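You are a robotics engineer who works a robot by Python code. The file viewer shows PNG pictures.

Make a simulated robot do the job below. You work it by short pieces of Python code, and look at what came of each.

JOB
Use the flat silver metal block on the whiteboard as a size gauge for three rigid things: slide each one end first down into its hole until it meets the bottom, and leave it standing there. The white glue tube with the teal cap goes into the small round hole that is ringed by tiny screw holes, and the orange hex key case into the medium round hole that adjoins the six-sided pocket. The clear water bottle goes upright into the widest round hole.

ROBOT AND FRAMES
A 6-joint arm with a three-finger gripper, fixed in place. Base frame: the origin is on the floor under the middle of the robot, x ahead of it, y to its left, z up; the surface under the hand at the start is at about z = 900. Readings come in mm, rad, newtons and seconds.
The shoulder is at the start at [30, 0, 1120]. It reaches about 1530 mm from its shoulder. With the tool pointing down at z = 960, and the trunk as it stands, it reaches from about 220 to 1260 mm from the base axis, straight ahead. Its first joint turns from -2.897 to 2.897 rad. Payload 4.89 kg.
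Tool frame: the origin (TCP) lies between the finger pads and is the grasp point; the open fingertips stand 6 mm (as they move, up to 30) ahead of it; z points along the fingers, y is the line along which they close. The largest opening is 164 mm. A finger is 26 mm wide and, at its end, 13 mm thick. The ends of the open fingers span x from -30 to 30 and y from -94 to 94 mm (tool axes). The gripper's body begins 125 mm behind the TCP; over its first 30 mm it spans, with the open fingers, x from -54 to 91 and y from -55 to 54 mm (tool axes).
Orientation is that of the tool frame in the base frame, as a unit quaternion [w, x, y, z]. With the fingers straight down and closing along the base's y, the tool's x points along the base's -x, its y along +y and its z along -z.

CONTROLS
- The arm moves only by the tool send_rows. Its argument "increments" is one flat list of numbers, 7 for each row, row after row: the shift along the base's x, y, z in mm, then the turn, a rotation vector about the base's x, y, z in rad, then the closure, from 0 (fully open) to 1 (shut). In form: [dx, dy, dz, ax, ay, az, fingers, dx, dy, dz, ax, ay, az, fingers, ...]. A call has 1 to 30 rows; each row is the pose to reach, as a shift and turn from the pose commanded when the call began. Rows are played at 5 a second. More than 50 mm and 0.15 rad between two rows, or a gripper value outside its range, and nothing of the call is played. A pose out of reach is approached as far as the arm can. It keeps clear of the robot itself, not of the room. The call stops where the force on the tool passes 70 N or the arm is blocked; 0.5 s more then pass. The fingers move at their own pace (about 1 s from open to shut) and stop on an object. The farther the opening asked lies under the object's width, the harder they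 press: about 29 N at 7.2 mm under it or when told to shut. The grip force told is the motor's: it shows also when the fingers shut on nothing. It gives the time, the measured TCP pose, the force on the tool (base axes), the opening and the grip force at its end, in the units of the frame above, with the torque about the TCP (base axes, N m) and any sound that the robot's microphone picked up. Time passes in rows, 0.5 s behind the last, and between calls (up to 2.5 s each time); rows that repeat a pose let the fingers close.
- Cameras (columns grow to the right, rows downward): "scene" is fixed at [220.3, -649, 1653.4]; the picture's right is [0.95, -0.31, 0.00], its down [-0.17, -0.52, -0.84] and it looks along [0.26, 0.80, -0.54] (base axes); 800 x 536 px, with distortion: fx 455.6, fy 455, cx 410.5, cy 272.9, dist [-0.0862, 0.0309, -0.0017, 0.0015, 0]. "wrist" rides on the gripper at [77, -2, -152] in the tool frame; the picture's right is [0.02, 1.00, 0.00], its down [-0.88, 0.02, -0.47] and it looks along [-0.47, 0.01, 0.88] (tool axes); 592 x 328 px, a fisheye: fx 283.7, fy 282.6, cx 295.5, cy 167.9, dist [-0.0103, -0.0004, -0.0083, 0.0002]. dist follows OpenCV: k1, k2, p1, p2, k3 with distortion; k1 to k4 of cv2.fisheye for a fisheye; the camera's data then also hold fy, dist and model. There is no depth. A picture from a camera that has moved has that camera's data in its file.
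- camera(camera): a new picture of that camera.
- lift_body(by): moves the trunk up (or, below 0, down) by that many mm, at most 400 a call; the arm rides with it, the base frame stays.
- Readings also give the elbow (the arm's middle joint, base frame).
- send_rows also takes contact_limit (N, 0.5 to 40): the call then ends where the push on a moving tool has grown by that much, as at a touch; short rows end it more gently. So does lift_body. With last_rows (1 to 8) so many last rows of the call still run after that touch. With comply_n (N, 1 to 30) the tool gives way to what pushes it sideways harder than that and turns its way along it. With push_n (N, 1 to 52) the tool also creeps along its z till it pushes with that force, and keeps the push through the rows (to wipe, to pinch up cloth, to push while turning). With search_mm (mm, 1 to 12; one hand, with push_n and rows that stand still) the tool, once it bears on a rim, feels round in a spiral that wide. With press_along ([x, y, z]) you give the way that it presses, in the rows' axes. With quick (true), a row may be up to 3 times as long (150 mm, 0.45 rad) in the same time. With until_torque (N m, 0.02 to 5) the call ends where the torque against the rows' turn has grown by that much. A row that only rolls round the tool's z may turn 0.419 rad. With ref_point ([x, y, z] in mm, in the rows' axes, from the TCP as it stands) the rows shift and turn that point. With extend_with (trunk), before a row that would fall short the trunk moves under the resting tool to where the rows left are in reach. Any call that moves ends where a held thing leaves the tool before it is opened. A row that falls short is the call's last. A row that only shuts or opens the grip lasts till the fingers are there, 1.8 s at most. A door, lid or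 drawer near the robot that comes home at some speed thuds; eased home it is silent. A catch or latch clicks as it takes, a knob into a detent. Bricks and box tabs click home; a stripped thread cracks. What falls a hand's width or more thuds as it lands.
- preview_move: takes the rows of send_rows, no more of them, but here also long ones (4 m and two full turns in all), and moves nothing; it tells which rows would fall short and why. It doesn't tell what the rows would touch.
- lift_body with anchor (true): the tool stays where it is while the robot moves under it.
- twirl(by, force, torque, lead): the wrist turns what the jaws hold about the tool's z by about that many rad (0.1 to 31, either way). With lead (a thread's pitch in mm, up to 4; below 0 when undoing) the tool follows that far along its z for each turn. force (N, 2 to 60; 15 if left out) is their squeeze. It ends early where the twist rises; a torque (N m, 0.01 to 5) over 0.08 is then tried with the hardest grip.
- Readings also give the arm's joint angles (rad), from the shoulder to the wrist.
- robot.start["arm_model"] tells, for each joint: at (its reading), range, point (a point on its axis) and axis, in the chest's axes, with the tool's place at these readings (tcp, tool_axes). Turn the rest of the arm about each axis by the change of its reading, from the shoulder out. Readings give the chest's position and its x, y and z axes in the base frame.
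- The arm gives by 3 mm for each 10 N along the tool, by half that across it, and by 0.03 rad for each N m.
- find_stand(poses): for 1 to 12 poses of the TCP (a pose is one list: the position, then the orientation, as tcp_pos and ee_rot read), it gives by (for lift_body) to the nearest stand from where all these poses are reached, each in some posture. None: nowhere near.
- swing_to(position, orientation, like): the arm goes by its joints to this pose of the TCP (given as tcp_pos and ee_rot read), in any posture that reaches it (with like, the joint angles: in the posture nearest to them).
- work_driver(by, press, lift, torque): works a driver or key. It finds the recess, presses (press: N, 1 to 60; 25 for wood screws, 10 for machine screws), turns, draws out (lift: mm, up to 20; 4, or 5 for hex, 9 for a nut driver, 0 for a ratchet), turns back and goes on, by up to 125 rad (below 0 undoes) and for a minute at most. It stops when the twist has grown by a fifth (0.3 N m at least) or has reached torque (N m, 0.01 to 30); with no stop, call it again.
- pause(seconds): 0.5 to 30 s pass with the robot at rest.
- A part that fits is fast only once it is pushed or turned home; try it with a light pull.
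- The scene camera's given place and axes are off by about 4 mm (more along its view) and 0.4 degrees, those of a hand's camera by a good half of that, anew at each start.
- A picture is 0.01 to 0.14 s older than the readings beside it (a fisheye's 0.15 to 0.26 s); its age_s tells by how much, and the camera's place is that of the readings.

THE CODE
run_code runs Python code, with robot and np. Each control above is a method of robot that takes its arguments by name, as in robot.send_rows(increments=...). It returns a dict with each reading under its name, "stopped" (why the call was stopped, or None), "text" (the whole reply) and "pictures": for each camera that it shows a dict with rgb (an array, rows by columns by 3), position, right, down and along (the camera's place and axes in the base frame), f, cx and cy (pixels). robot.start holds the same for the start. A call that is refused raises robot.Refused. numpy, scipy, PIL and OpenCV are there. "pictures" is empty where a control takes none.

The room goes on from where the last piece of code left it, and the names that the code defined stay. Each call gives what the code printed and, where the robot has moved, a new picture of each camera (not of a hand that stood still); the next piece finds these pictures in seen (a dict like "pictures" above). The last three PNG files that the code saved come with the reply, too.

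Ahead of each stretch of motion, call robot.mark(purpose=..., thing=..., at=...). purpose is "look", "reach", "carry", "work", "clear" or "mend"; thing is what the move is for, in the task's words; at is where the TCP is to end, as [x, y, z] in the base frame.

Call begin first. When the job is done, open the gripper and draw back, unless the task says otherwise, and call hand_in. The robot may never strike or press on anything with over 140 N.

Request:
begin()

```text
The code runs in /workdir/runs/start0.
time: 0.0
tcp_pos: [231.1, 610.2, 1183.8]
ee_rot: [-0.001, 0.0, 1.0, 0.0]
wrist_force: [-0.1, 0.5, 0.5]
ft_torque: [-0.03, -0.01, 0.02]
finger_gap: 163.7
finger_force: 0.0
joint angles: [-1.25, 0.077, 0.0, 2.004, 0.0, 1.571, 1.25]
elbow: [43.1, 43.7, 1711.9]
trunk travel left (down, up): [-167.0, 223.0]
chest position: [0.0, -0.1, 1120.6]
chest axes: [[1.0, 0.0004, 0.0], [-0.0004, 1.0, 0.0], [0.0, 0.0, 1.0]]
at 0 s; pictures: scene, wrist
```

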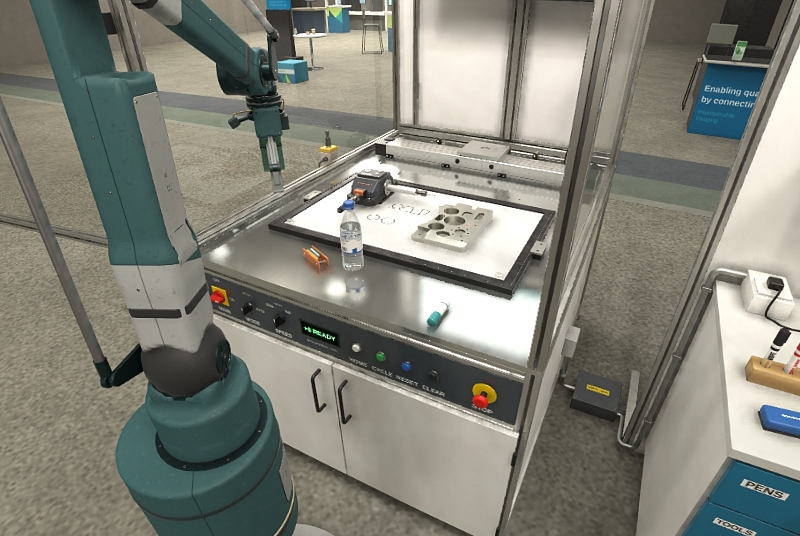

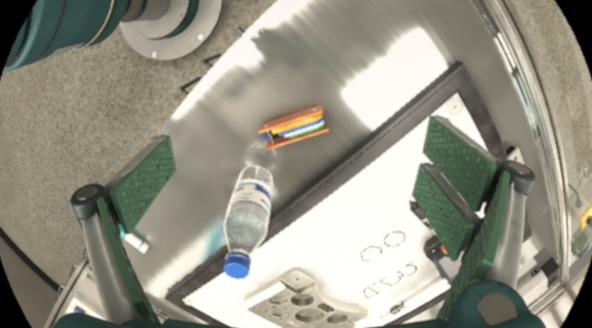

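```python
import cv2, json
from PIL import Image
s=robot.start
print(s.keys())
for k,v in s.items():
    if k not in('pictures','text'): print(k,v)
for c,p in s['pictures'].items():
    print(c,{k:v for k,v in p.items() if k!='rgb'})
def crop(p,box,sc,name):
    im=Image.fromarray(p['rgb'] if isinstance(p,dict) else p).crop(box)
    im=im.resize((im.width*sc,im.height*sc),Image.BICUBIC); im.save(name)
crop(s['pictures']['scene'],(270,150,570,350),4,'a.png')
crop(s['pictures']['wrist'],(150,80,450,328),4,'b.png')
```

```text
dict_keys(['stopped', 'text', 'time', 'tcp_pos', 'ee_rot', 'wrist_force', 'ft_torque', 'finger_gap', 'finger_force', 'joint angles', 'elbow', 'trunk travel left (down, up)', 'chest position', 'chest axes', 'pictures', 'arm_model'])
stopped None
time 0.0
tcp_pos [231.1, 610.2, 1183.8]
ee_rot [-0.001, 0.0, 1.0, 0.0]
wrist_force [-0.1, 0.5, 0.5]
ft_torque [-0.03, -0.01, 0.02]
finger_gap 163.7
finger_force 0.0
joint angles [-1.25, 0.077, 0.0, 2.004, 0.0, 1.571, 1.25]
elbow [43.1, 43.7, 1711.9]
trunk travel left (down, up) [-167.0, 223.0]
chest position [0.0, -0.1, 1120.6]
chest axes [[1.0, 0.0004, 0.0], [-0.0004, 1.0, 0.0], [0.0, 0.0, 1.0]]
arm_model {'at': [-1.25018, 0.07714, 0.0, 2.00329, 0.0, 1.5708, 1.24983], 'range': [[-2.86234, 2.86234], [-0.90757, 1.46608], [0.0, 0.0], [0.48869, 2.9147], [-2.86234, 2.86234], [-2.00713, 2.00713], [-3.00197, 3.00197]], 'point': [[30.0, 0.0, -178.0], [30.0, 0.0, 0.0], [34.3, 13.0, 177.3], [44.4, 43.4, 591.0], [201.0, 514.8, 361.7], [232.5, 609.8, 361.7], [232.5, 609.8, 296.7]], 'axis': [[0.0, 0.0, -1.0], [0.0, 0.0, 0.0], [0.0, 0.0, 0.0], [0.0, 0.0, 0.0], [0.3151, 0.9491, 0.0], [-0.949, 0.3151, -0.0001], [0.0001, 0.0, -1.0]], 'slides': [False, False, False, False, False, False, False], 'tcp': [232.5, 609.8, 64.7], 'tool_axes':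 [[-1.0, -0.0004, -0.0001], [-0.0004, 1.0, 0.0], [0.0001, 0.0, -1.0]]}
scene {'position': array([ 220.3, -649. , 1653.4]), 'right': array([ 0.95  , -0.3123,  0.    ]), 'down': array([-0.1699, -0.5167, -0.8392]), 'along': array([ 0.2621,  0.7972, -0.5439]), 'f': 455.6, 'cx': 410.5, 'cy': 272.9, 'fy': 455.0, 'dist': array([-0.0862,  0.0309, -0.0017,  0.0015,  0.    ]), 'model': 'radial', 'age_s': 0.058}
wrist {'position': array([ 154.7,  607.9, 1336.3]), 'right': array([-2.230e-02,  9.998e-01,  4.000e-04]), 'down': array([0.8805, 0.0195, 0.4738]), 'along': array([ 0.4737,  0.011 , -0.8807]), 'f': 283.7, 'cx': 295.5, 'cy': 167.9, 'fy': 282.6, 'dist': array([-0.0103, -0.0004, -0.0083,  0.0002]), 'model': 'fisheye', 'age_s': 0.185}
at 0 s; pictures: a.png, b.png
```

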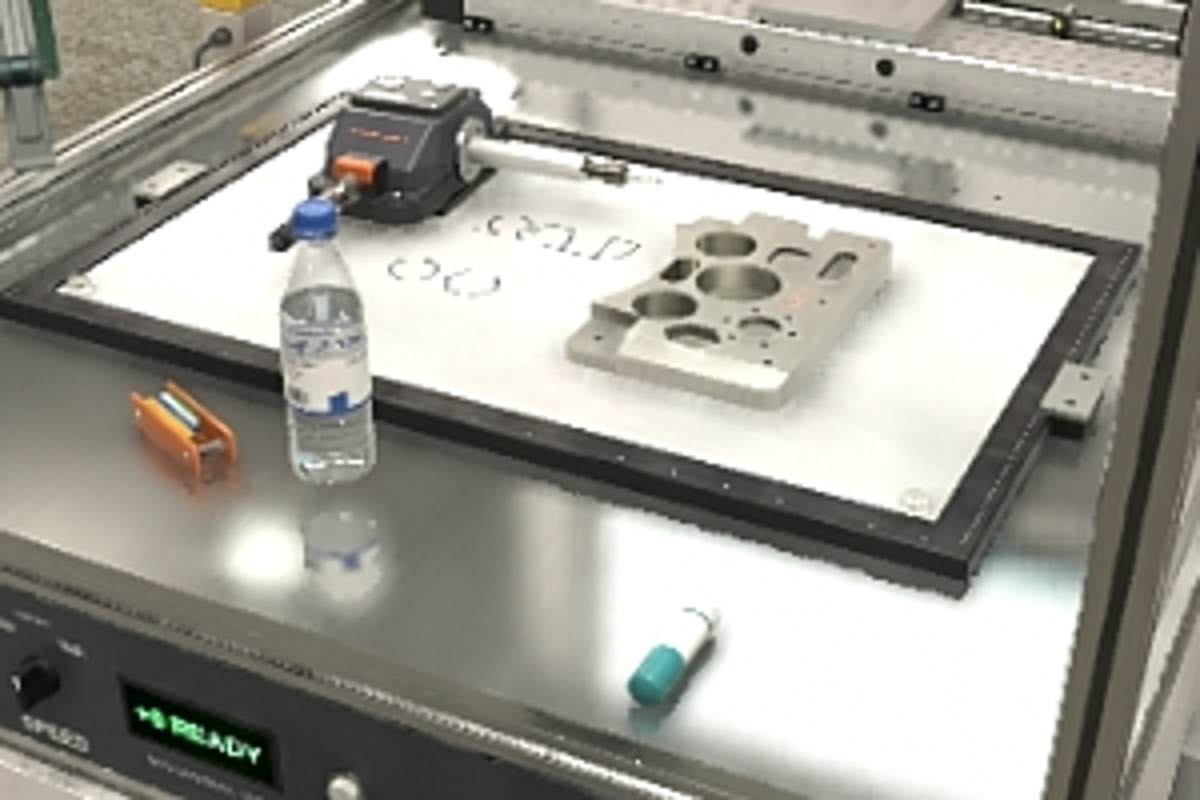

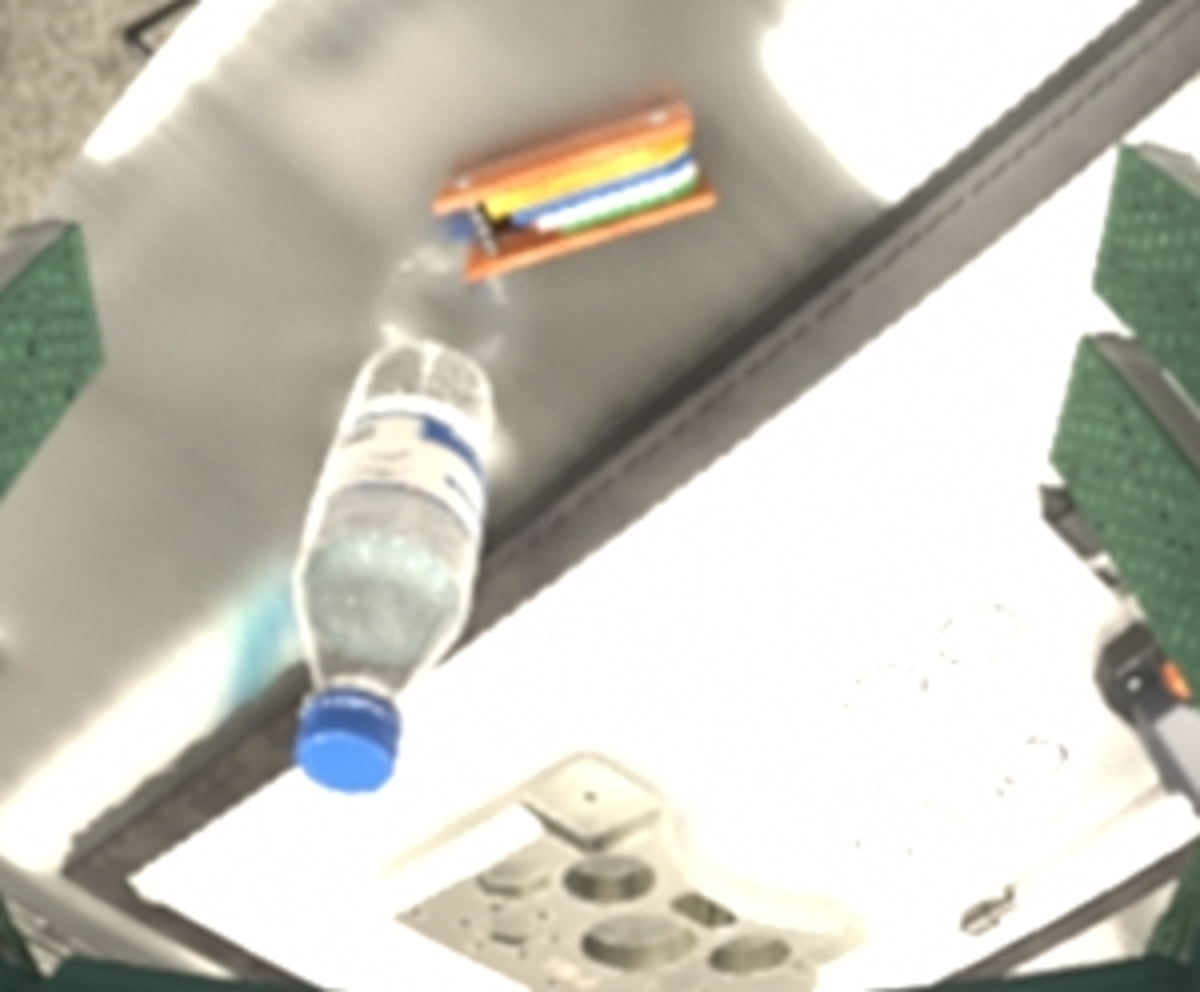

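```python
from scipy.spatial.transform import Rotation as Rot
from scipy.optimize import least_squares
def K(p): return np.array([[p['f'],0,p['cx']],[0,p['fy'],p['cy']],[0,0,1.]])
def Rc(p): return np.stack([p['right'],p['down'],p['along']],1)
def rays(p,uv):
    uv=np.array(uv,float).reshape(-1,1,2)
    if p['model']=='fisheye': n=cv2.fisheye.undistortPoints(uv,K(p),np.array(p['dist'],float))
    else: n=cv2.undistortPoints(uv,K(p),np.array(p['dist'],float))
    n=n.reshape(-1,2); d=np.c_[n,np.ones(len(n))]@Rc(p).T
    return d/np.linalg.norm(d,axis=1)[:,None]
def onz(p,uv,z):
    d=rays(p,uv); o=np.array(p['position']); r=o+d*((z-o[2])/d[:,2])[:,None]
    return r[0] if len(r)==1 else r
def proj(p,X):
    X=np.array(X,float).reshape(-1,3); c=(X-p['position'])@Rc(p)
    if p['model']=='fisheye':
        r=np.hypot(c[:,0],c[:,1]); th=np.arctan2(r,c[:,2]); k=p['dist']
        td=th*(1+k[0]*th**2+k[1]*th**4+k[2]*th**6+k[3]*th**8); sc=td/np.maximum(r,1e-9)
        return np.c_[p['f']*c[:,0]*sc+p['cx'],p['fy']*c[:,1]*sc+p['cy']]
    return cv2.projectPoints(c,np.zeros(3),np.zeros(3),K(p),np.array(p['dist'],float))[0].reshape(-1,2)
def tri(obs):
    A=np.zeros((3,3));b=np.zeros(3);L=[]
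    for p,uv in obs:
        d=rays(p,uv)[0];M=np.eye(3)-np.outer(d,d);A+=M;b+=M@p['position'];L.append((M,p['position']))
    X=np.linalg.solve(A,b); return X,[round(float(np.linalg.norm(M@(X-o))),1) for M,o in L]
def avg(cam,n=6):
    ps=[robot.camera(camera=cam)['pictures'][cam] for i in range(n)]
    p=dict(ps[-1]); print([round(q['rgb'].mean()) for q in ps])
    p['rgb']=np.mean([q['rgb'] for q in ps],0).round().astype(np.uint8); return p
from PIL import ImageDraw
def crop(p,box,sc,name,pts=None,grid=10,gamma=1):
    a=p['rgb'] if isinstance(p,dict) else p
    if gamma!=1: a=(255*(a/255.)**gamma).astype(np.uint8)
    im=Image.fromarray(a).crop(box)
    im=im.resize((im.width*sc,im.height*sc),Image.BICUBIC); d=ImageDraw.Draw(im)
    if grid:
        for u in range(-(-box[0]//grid)*grid,box[2],grid):
            x=(u-box[0]+.5)*sc; d.line([x,0,x,8],fill=(255,0,0)); d.text((x+1,8),str(u),fill=(255,0,0))
        for v in range(-(-box[1]//grid)*grid,box[3],grid):
            y=(v-box[1]+.5)*sc; d.line([0,y,8,y],fill=(255,0,0)); d.text((9,y-4),str(v),fill=(255,0,0))
    if pts is not None:
        for u,v in pts:
            x=(u-box[0]+.5)*sc;y=(v-box[1]+.5)*sc; d.ellipse([x-1,y-1,x+1,y+1],fill=(255,0,255))
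    im.save(name)
np.set_printoptions(precision=3,suppress=True)
S0=avg('scene');W0=avg('wrist')
crop(S0,(400,190,505,260),12,'a.png')
crop(W0,(230,255,380,328),8,'b.png')
crop(W0,(0,0,592,328),2,'c.png',grid=50)
```

```text
[127, 127, 127, 127, 127, 127]
[152, 154, 165, 145, 153, 151]
at 0 s; pictures: a.png, b.png, c.png
```

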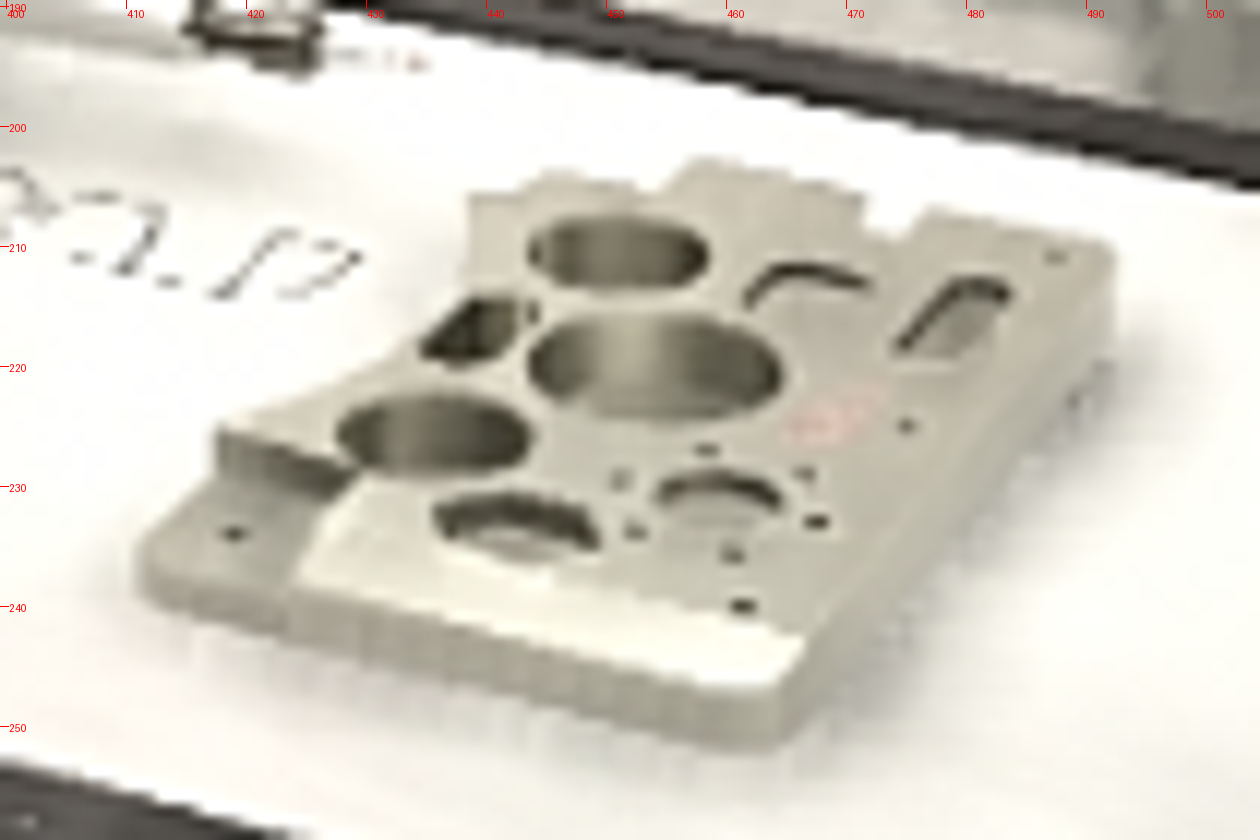

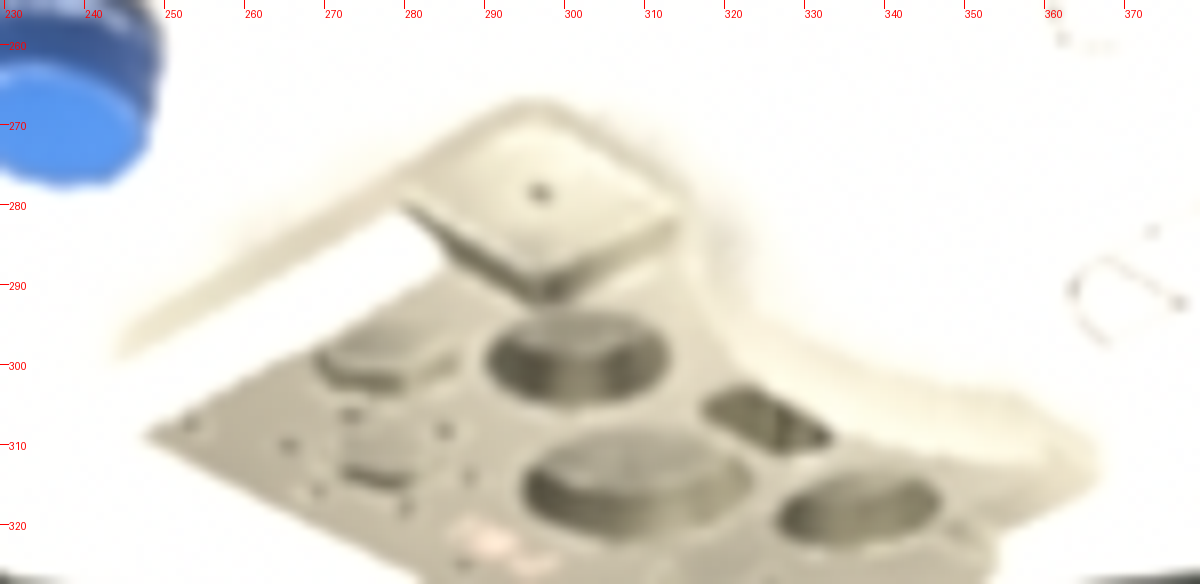

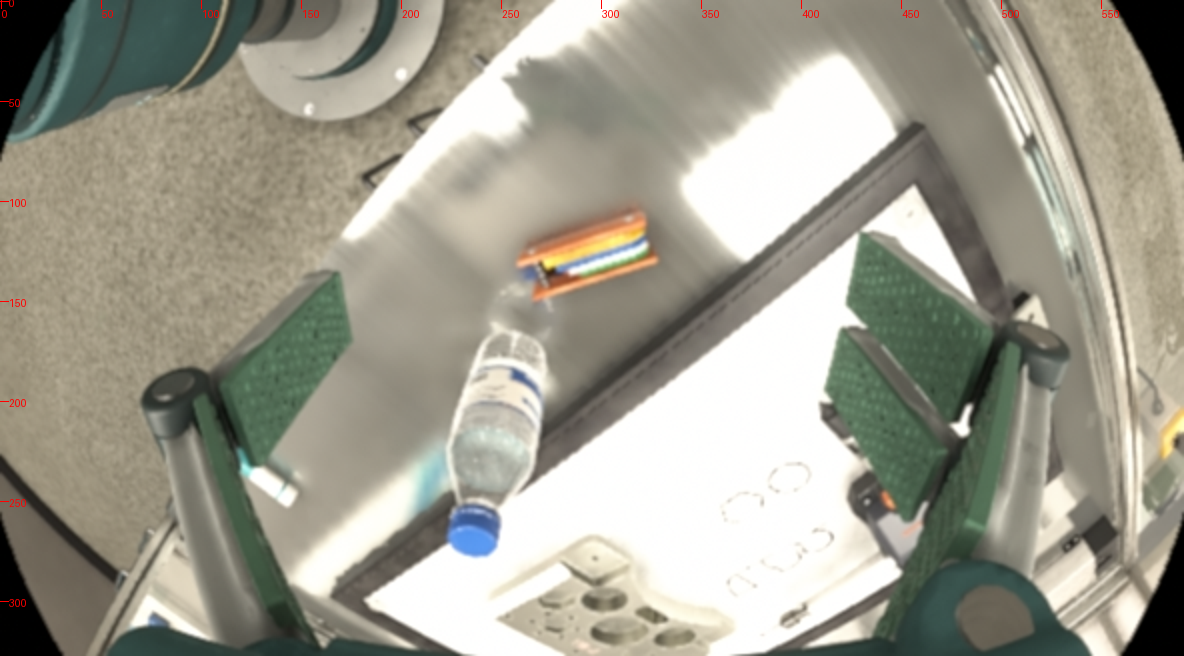

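```python
for n,a,b in [('big',(454,220),(309,315)),('med',(435.7,225.8),(301.5,299.3)),('far',(451,210.5),(336.8,318)),('small',(459.4,231.2),(276.3,312)),('stepscrew',(419,234),(297,278.5)),('screw',(461.3,240),(253.3,307.5)),('cap',(348.3,203),(236,270))]:
    print(n,tri([(S0,a),(W0,b)]))
crop(S0,(290,190,380,280),10,'a.png')
crop(S0,(410,290,465,335),16,'b.png')
crop(W0,(245,90,345,160),12,'c.png')
```

```text
big (array([806.366, 659.124, 940.671]), [7.6, 7.6])
med (array([729.532, 636.698, 941.81 ]), [7.2, 7.2])
far (array([826.502, 734.432, 940.24 ]), [7.7, 7.7])
small (array([790.457, 575.189, 941.928]), [7.1, 7.1])
stepscrew (array([665.081, 624.273, 927.792]), [7.0, 7.0])
screw (array([772.413, 517.972, 942.184]), [6.6, 6.6])
cap (array([ 422.442,  542.403, 1112.889]), [4.2, 4.2])
at 0 s; pictures: a.png, b.png, c.png
```

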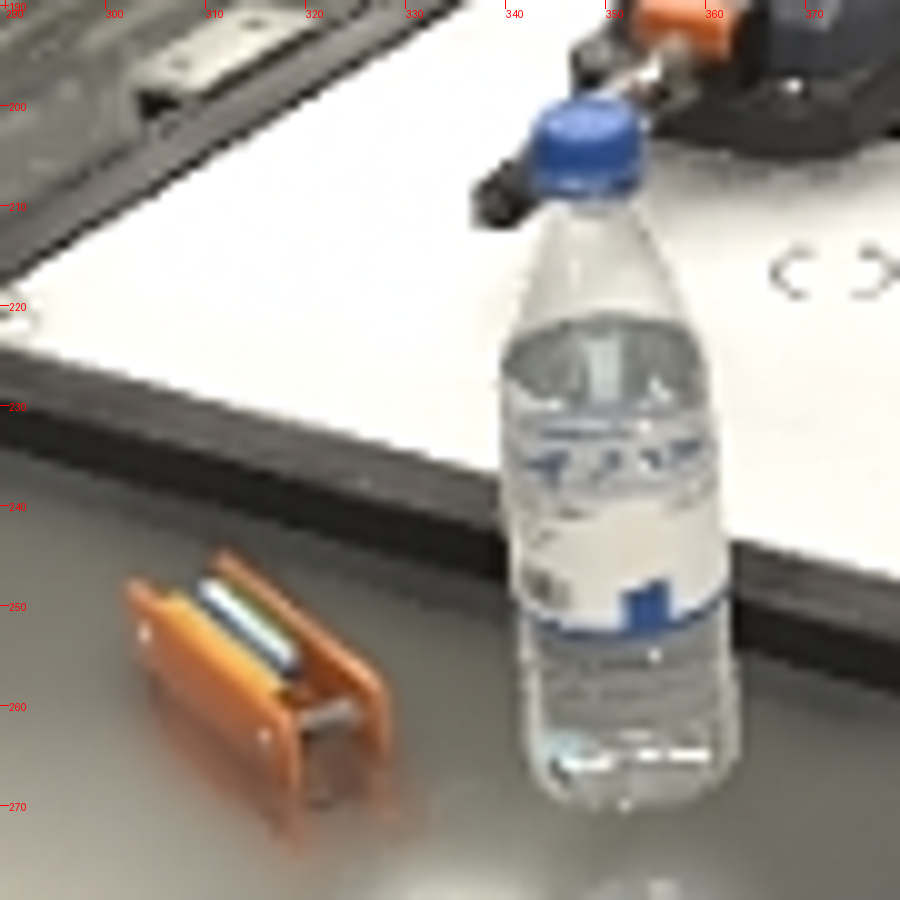

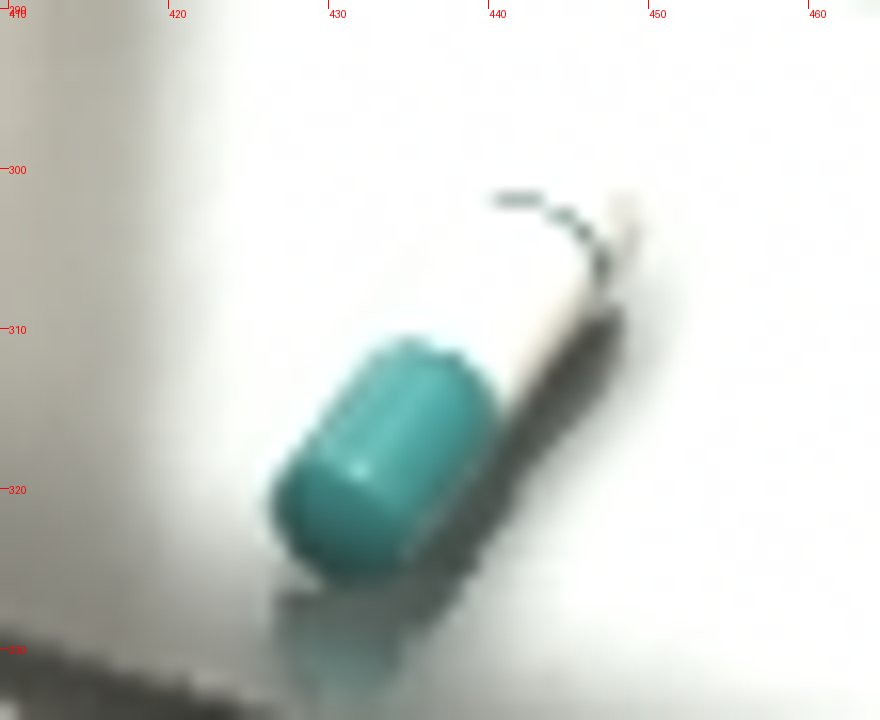

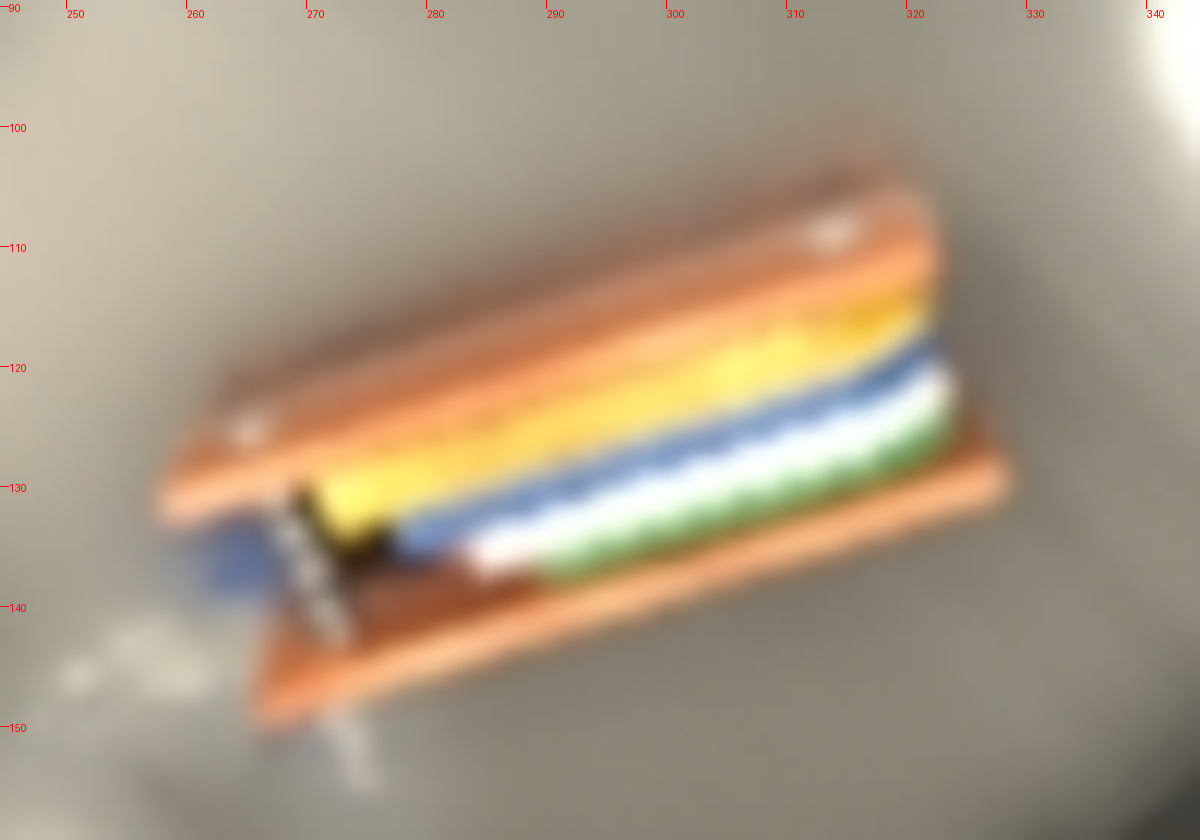

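```python
def ortho(p,z,x0,x1,y0,y1,res,name=None,grid=50,gamma=1):
    xs=np.arange(x0,x1,res);ys=np.arange(y1,y0,-res);X,Y=np.meshgrid(xs,ys)
    uv=proj(p,np.c_[X.ravel(),Y.ravel(),np.full(X.size,z)]).reshape(X.shape+(2,)).astype(np.float32)
    a=cv2.remap(p['rgb'],uv[...,0],uv[...,1],cv2.INTER_CUBIC)
    if name:
        b=a if gamma==1 else (255*(a/255.)**gamma).astype(np.uint8)
        im=Image.fromarray(b);d=ImageDraw.Draw(im)
        for x in range(int(-(-x0//grid)*grid),int(x1),grid):
            u=(x-x0)/res; d.text((u+1,2),str(x),fill=(255,0,0))
            for y in range(int(-(-y0//grid)*grid),int(y1),grid):
                v=(y1-y)/res; d.line([u-2,v,u+2,v],fill=(255,0,0));d.line([u,v-2,u,v+2],fill=(255,0,0))
        for y in range(int(-(-y0//grid)*grid),int(y1),grid): d.text((2,(y1-y)/res),str(y),fill=(255,0,0))
        im.save(name)
    return a
ortho(S0,900,-100,1400,-100,1500,1.4,'a.png',100)
print('glue cap end',onz(S0,(430.5,322),914),'band',onz(S0,(443,306),914))
print('glue base (wrist)',onz(W0,(145,249),914))
for n,a,b in [('screw near',(315.8,263),(265,125.5)),('screw far',(303.8,253),(314,108.7)),('c1',(318.5,260),(258.5,131.5)),('c2',(327.5,257.7),(266.5,148.5)),('c3',(311.5,245),(327.5,129.5)),('c4',(302.5,247.8),(322,111))]:
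    print(n,tri([(S0,a),(W0,b)]),onz(W0,b,930))
for n,a,b in [('big',(443.5,220),(464.7,220.5)),('med',(427.5,225.7),(443.8,226)),('small',(454,231),(464.8,231.5))]:
    print(n,np.linalg.norm(onz(S0,a,941)-onz(S0,b,941)))
print('post',onz(S0,(537,370),900))
crop(S0,(0,0,800,536),2,'b.png',grid=50)
```

```text
glue cap end [552.92  198.784 914.   ] band [608.37  252.027 914.   ]
glue base (wrist) [607.651 263.227 914.   ]
screw near (array([309.228, 564.474, 921.315]), [5.1, 5.1]) [300.75  564.943 930.   ]
screw far (array([281.106, 639.652, 920.088]), [5.5, 5.5]) [272.524 638.175 930.   ]
c1 (array([316.205, 555.825, 934.628]), [6.8, 6.8]) [310.712 554.677 930.   ]
c2 (array([345.959, 567.173, 930.632]), [6.3, 6.3]) [339.396 566.497 930.   ]
c3 (array([310.217, 661.147, 932.176]), [5.5, 5.5]) [305.157 660.45  930.   ]
c4 (array([280.212, 650.714, 933.374]), [5.3, 5.3]) [275.725 650.292 930.   ]
big 74.1719774406816
med 55.752331137166856
small 36.09994168940122
post [731.294 -27.444 900.   ]
at 0 s; pictures: a.png, b.png
```

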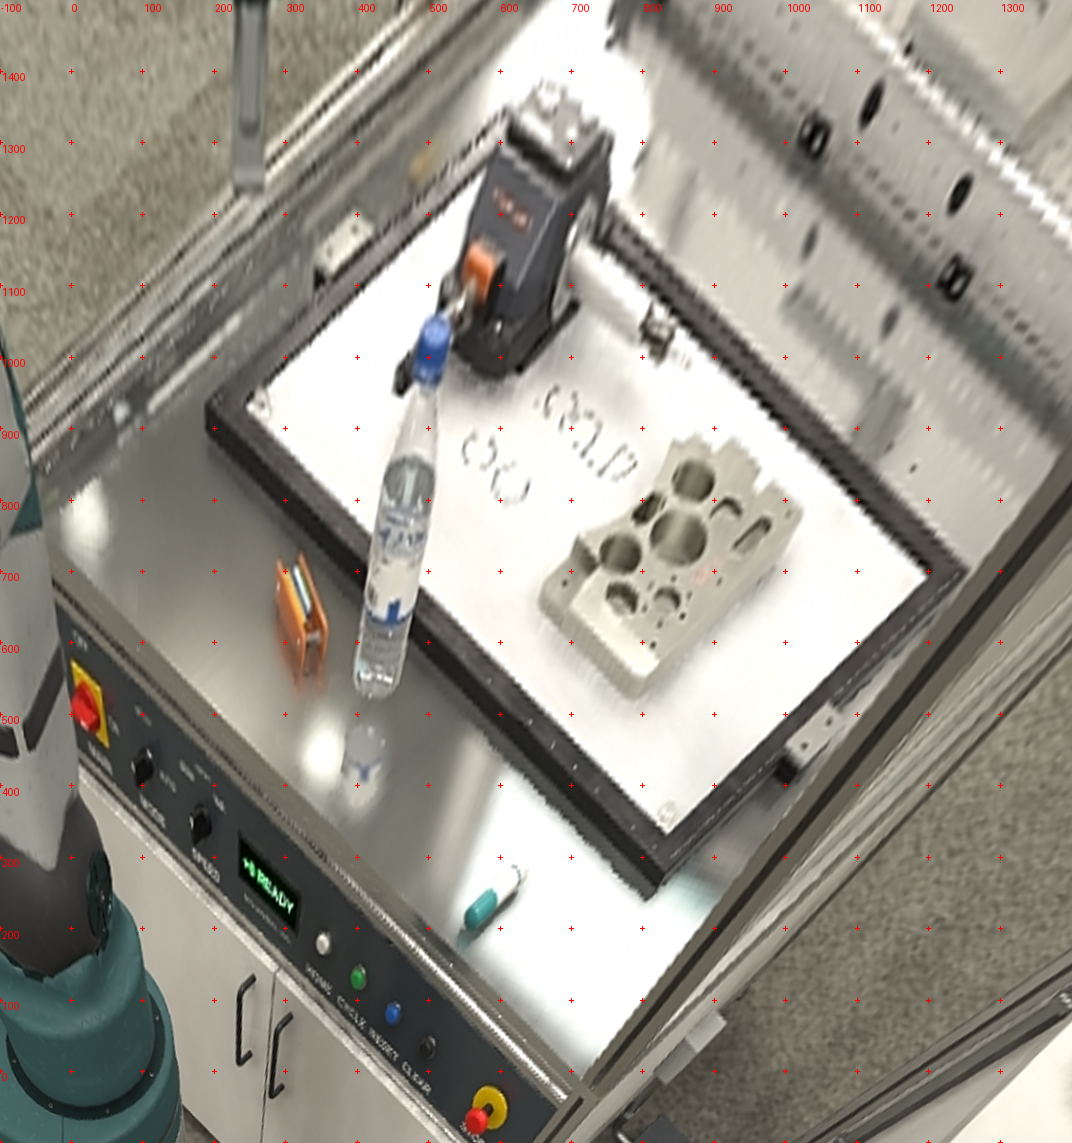

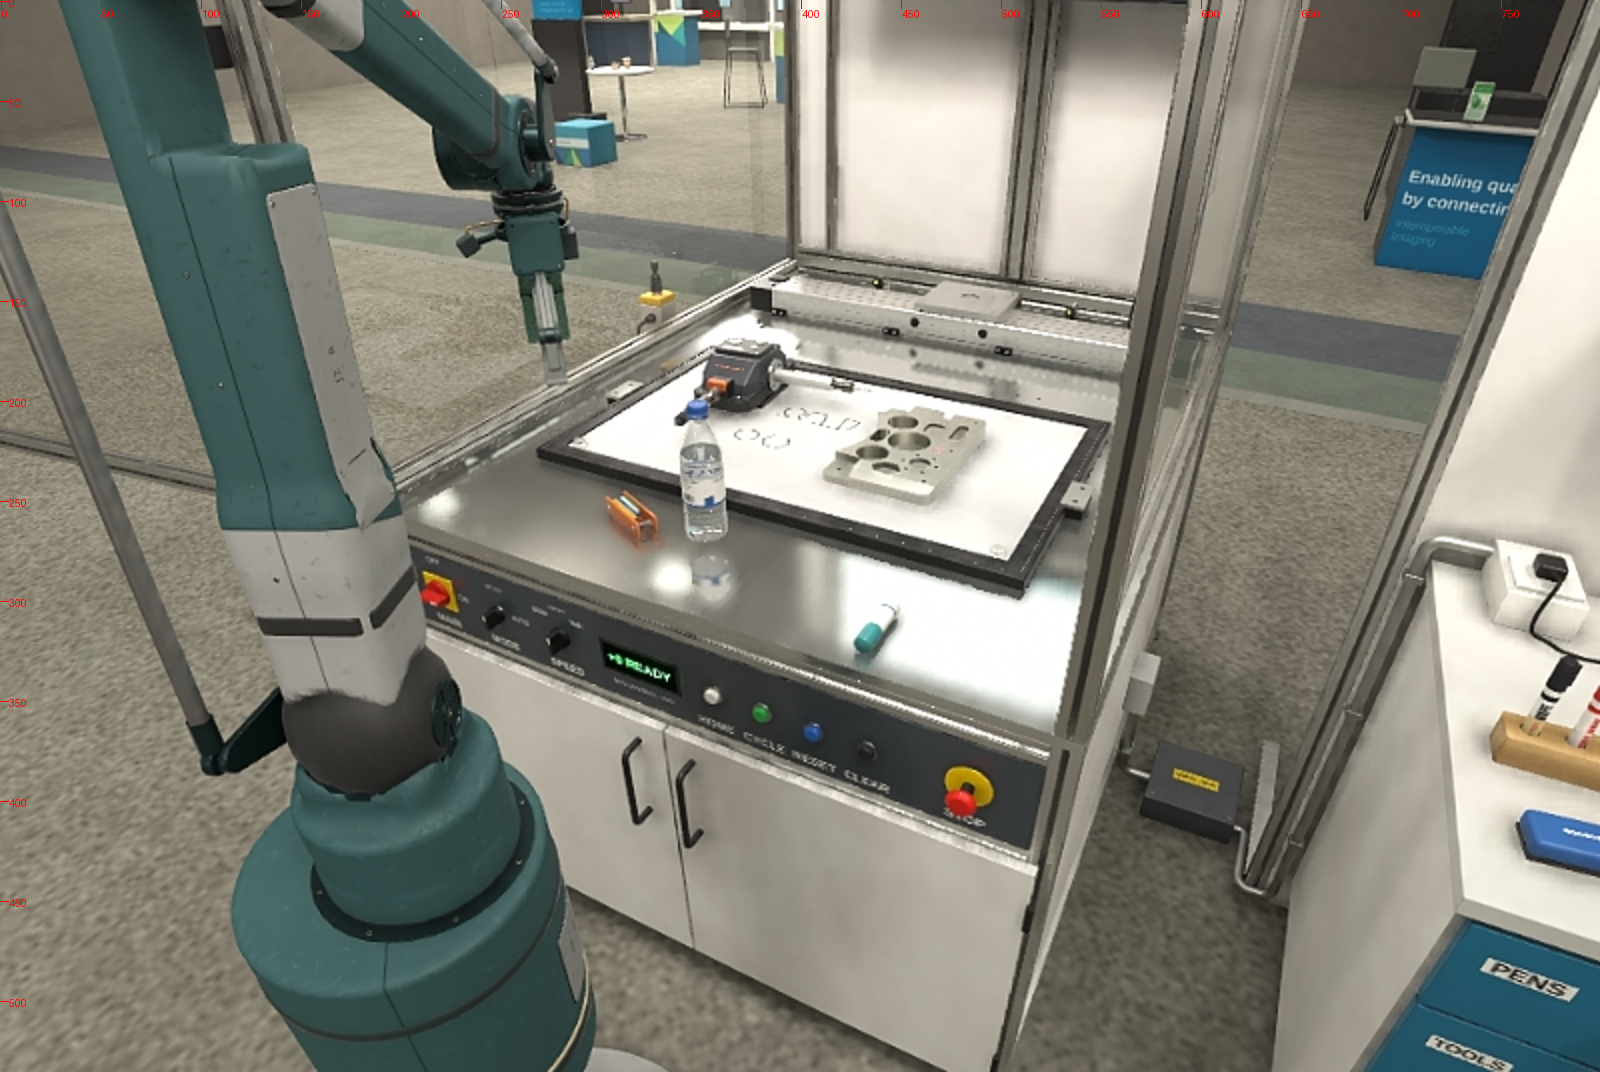

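```python
from scipy.spatial.transform import Slerp
from scipy.interpolate import CubicSpline
Z=np.array([0,0,1.]); rad=np.radians
def hdir(az): return np.array([np.cos(rad(az)),np.sin(rad(az)),0])
def Rpick(az,t):
    a=hdir(az);t=rad(t);z=-Z*np.cos(t)+a*np.sin(t);x=-a*np.cos(t)-Z*np.sin(t);return Rot.from_matrix(np.stack([x,np.cross(z,x),z],1))
def Rput(az,t):
    h=hdir(az);t=rad(t);z=h*np.cos(t)-Z*np.sin(t);x=Z*np.cos(t)+h*np.sin(t);return Rot.from_matrix(np.stack([x,np.cross(z,x),z],1))
def q2R(q): return Rot.from_quat([q[1],q[2],q[3],q[0]])
def R2q(R): q=R.as_quat();return [q[3],q[0],q[1],q[2]]
last=robot.start
cmdP=np.array(last['tcp_pos']);cmdR=q2R(last['ee_rot']);cmdG=0.
def wristik(P,R):
    M=R.as_matrix();w=P-297*M[:,2];az=np.arctan2(w[1],w[0]-30)
    R0=np.array([[0,0,1],[0,1,0],[-1,0,0.]])
    e=(Rot.from_euler('z',-az)*R*Rot.from_matrix(R0).inv()).as_euler('XYX')
    return w,az,e
print(wristik(cmdP,cmdR))
def ease(n):
    s=np.arange(1,n+1)/n; return .5-.5*np.cos(np.pi*s)
def bez(ctrl,s):
    c=np.array(ctrl,float)[None].repeat(len(s),0); s=np.array(s)[:,None,None]
    while c.shape[1]>1: c=c[:,:-1]*(1-s)+c[:,1:]*s
    return c[:,0]
def plan(P,R=None,g=None,via=(),v=42,w=.13,rspan=(0,1),gspan=(0,1),nmin=2):
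    R=cmdR if R is None else R; g=cmdG if g is None else g
    ctrl=[cmdP]+list(via)+[P]; rv=(R*cmdR.inv()).as_rotvec()
    for n in range(nmin,90):
        s=ease(n);Ps=bez(ctrl,s);sr=np.clip((s-rspan[0])/(rspan[1]-rspan[0]),0,1);sg=np.clip((s-gspan[0])/(gspan[1]-gspan[0]),0,1)
        if np.linalg.norm(np.diff(np.r_[[cmdP],Ps],axis=0),axis=1).max()<=v and np.diff(np.r_[0,sr]).max()*np.linalg.norm(rv)<=w: break
    return [(Ps[i],Rot.from_rotvec(rv*sr[i])*cmdR,cmdG+(g-cmdG)*sg[i]) for i in range(n)]
def torows(path): return [float(x) for P,R,g in path for x in list(P-cmdP)+list((R*cmdR.inv()).as_rotvec())+[g]]
def show(r): print({k:r.get(k) for k in('stopped','time','tcp_pos','ee_rot','wrist_force','ft_torque','finger_gap','finger_force','joint angles')})
def run(path,**kw):
    global cmdP,cmdR,cmdG,last
    r=robot.send_rows(increments=torows(path),**kw); last=r
    if r['stopped']: cmdP=np.array(r['tcp_pos']);cmdR=q2R(r['ee_rot']);cmdG=path[-1][2]
    else: cmdP,cmdR,cmdG=path[-1]
    print(r['text']); print('err',np.array(r['tcp_pos'])-cmdP,(q2R(r['ee_rot'])*cmdR.inv()).as_rotvec())
    return r
Rg=Rpick(45,12)
path=plan(np.array([548,197,1065.]),Rg,.6,via=[(330,440,1200),(500,220,1170)])
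print(len(path));print(robot.preview_move(increments=torows(path))['text'])
for P,R in [((575,220,935),Rg),((787,560,1000),Rput(80,12)),((305,630,935),Rpick(-70,20)),((722,622,990),Rput(60,20))]:
    print(wristik(np.array(P),R),robot.find_stand(poses=[list(map(float,list(P)+R2q(R)))])['text'])
```

```text
(array([ 231.694,  610.2  , 1480.799]), np.float64(1.2515641043738646), array([0.002, 1.571, 1.252]))
24
every row is in reach
(array([ 531.336,  176.336, 1225.51 ]), np.float64(0.3382174876760611), array([ 0.092,  1.382, -0.456])) by: 0.0
(array([ 736.553,  273.904, 1061.75 ]), np.float64(0.36982478500746957), array([1.327, 1.04 , 1.696])) by: 0.0
(array([ 270.258,  725.454, 1214.089]), np.float64(1.2509828397822236), array([-0.222,  1.842,  2.442])) by: 0.0
(array([ 582.456,  380.302, 1091.58 ]), np.float64(0.6028879408970238), array([0.868, 0.558, 2.194])) by: 0.0
at 0 s; pictures: scene, wrist
```

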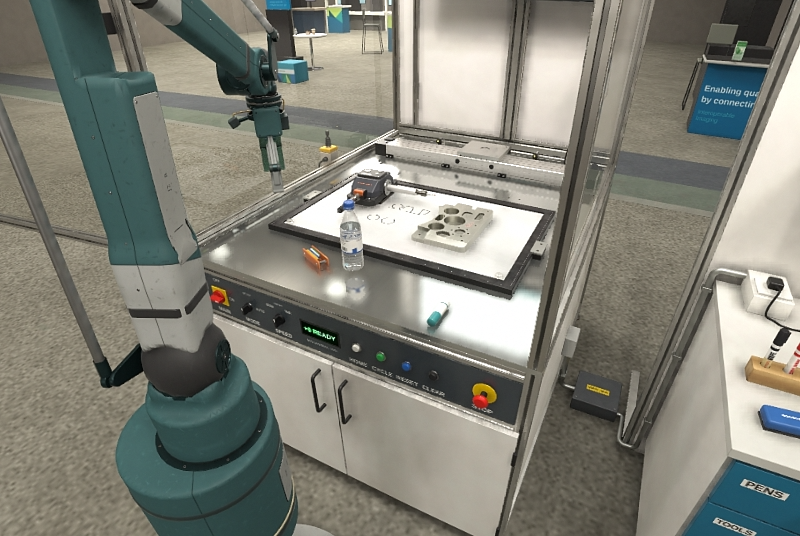

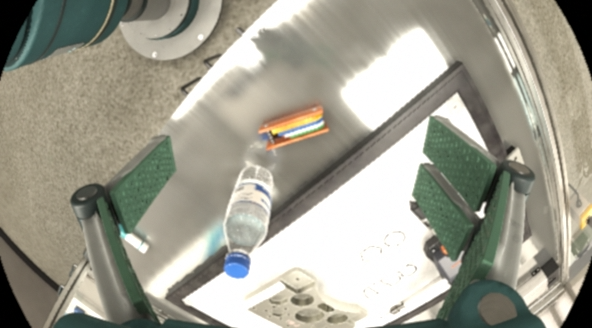

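```python
robot.mark(purpose="reach",thing="white glue tube",at=[570,218,932])
views={'W0':(W0,robot.start)}
path=plan(np.array([555,203,1035.]),Rg,.6,via=[(330,440,1200),(510,215,1170)])
r=run(path)
W1=avg('wrist');S1=avg('scene',3);views['W1']=(W1,r)
print({k:v for k,v in W1.items() if k!='rgb'})
crop(W1,(0,0,592,328),2,'a.png',grid=50)
```

```text
time: 5.2
tcp_pos: [557.0, 201.9, 1035.1]
ee_rot: [0.098, -0.379, 0.919, 0.04]
wrist_force: [-0.7, 0.9, 0.6]
ft_torque: [0.0, 0.01, -0.04]
finger_gap: 66.3
finger_force: 0.1
joint angles: [-0.318, 0.033, 0.0, 2.354, 0.094, 1.379, -0.475]
elbow: [49.8, 3.3, 1713.6]
joints allow a turn about the tool's z of: [3.491, -2.443]
trunk travel left (down, up): [-167.0, 223.0]
chest position: [0.0, -0.1, 1120.7]
chest axes: [[1.0, 0.0, 0.0], [0.0, 1.0, 0.0], [0.0, 0.0, 1.0]]
err [ 2.  -1.1  0.1] [ 0.001 -0.002 -0.003]
[153, 161, 158, 154, 151, 158]
[125, 125, 125]
{'position': array([ 481.4,  125. , 1167.7]), 'right': array([-0.72 ,  0.694, -0.007]), 'down': array([0.524, 0.551, 0.649]), 'along': array([ 0.454,  0.464, -0.761]), 'f': 283.7, 'cx': 295.5, 'cy': 167.9, 'fy': 282.6, 'dist': array([-0.01 , -0.   , -0.008,  0.   ]), 'model': 'fisheye', 'age_s': 0.184}
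at 5 s; pictures: scene, wrist, a.png
```

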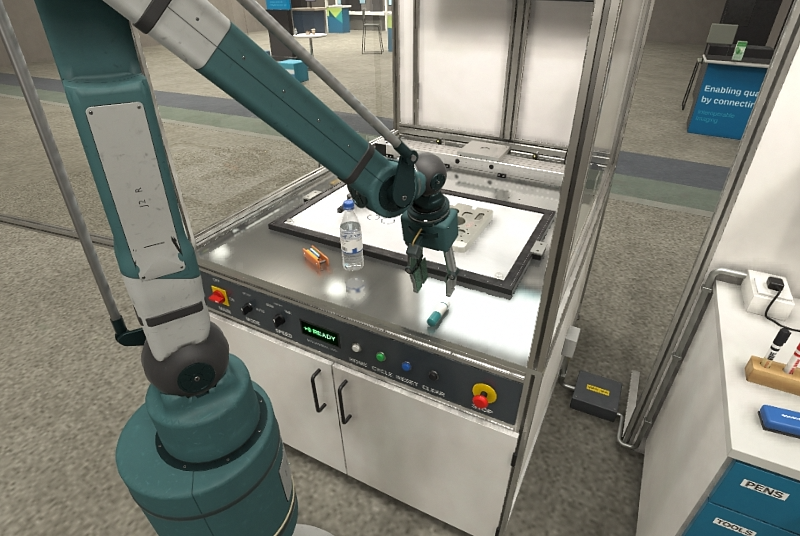

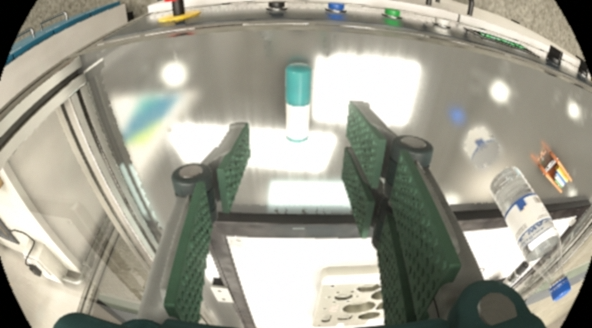

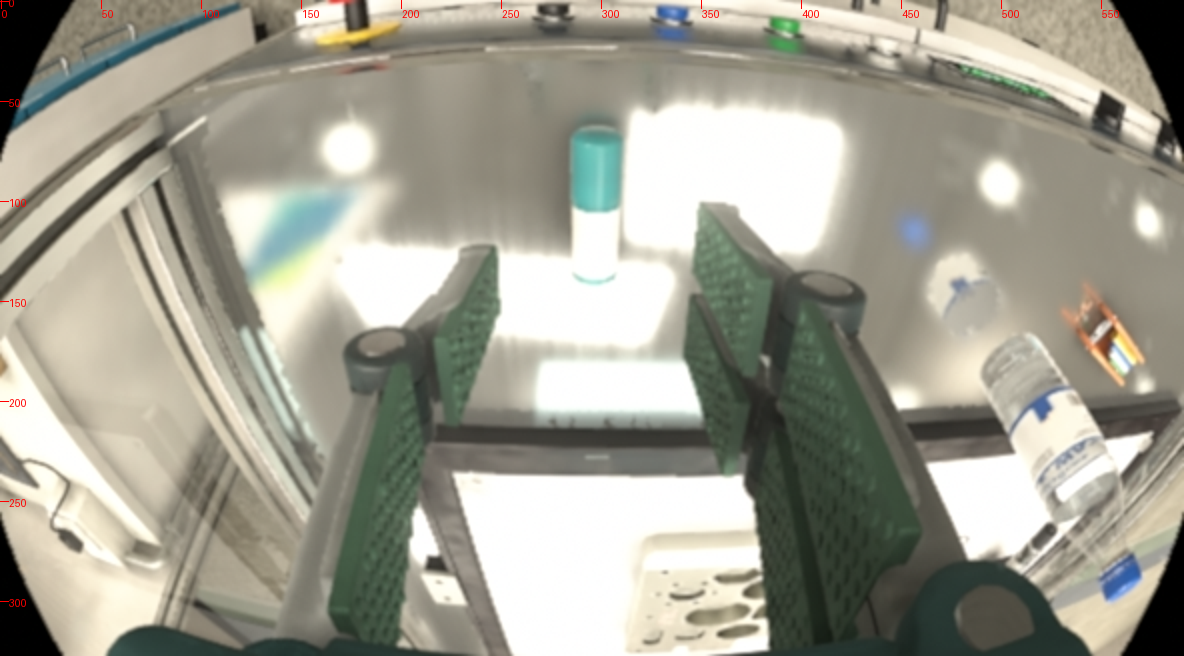

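```python
def darkest(cam,n=12,k=3):
    ps=[robot.camera(camera=cam)['pictures'][cam] for i in range(n)]
    ps.sort(key=lambda q:q['rgb'].mean()); p=dict(ps[0]); p['rgb']=np.mean([q['rgb'] for q in ps[:k]],0).round().astype(np.uint8); return p
rr=robot.camera(camera='wrist');print(rr['text']); print(seen['wrist']['rgb'].mean(),seen['wrist']['position'])
W1=darkest('wrist')
crop(W1,(225,50,375,190),7,'a.png')
crop(W1,(305,260,395,328),12,'b.png')
crop(W1,(480,130,592,310),6,'c.png')
```

```text
taken
155.52683476159086 [ 481.4  125.  1167.7]
at 5 s; pictures: a.png, b.png, c.png
```

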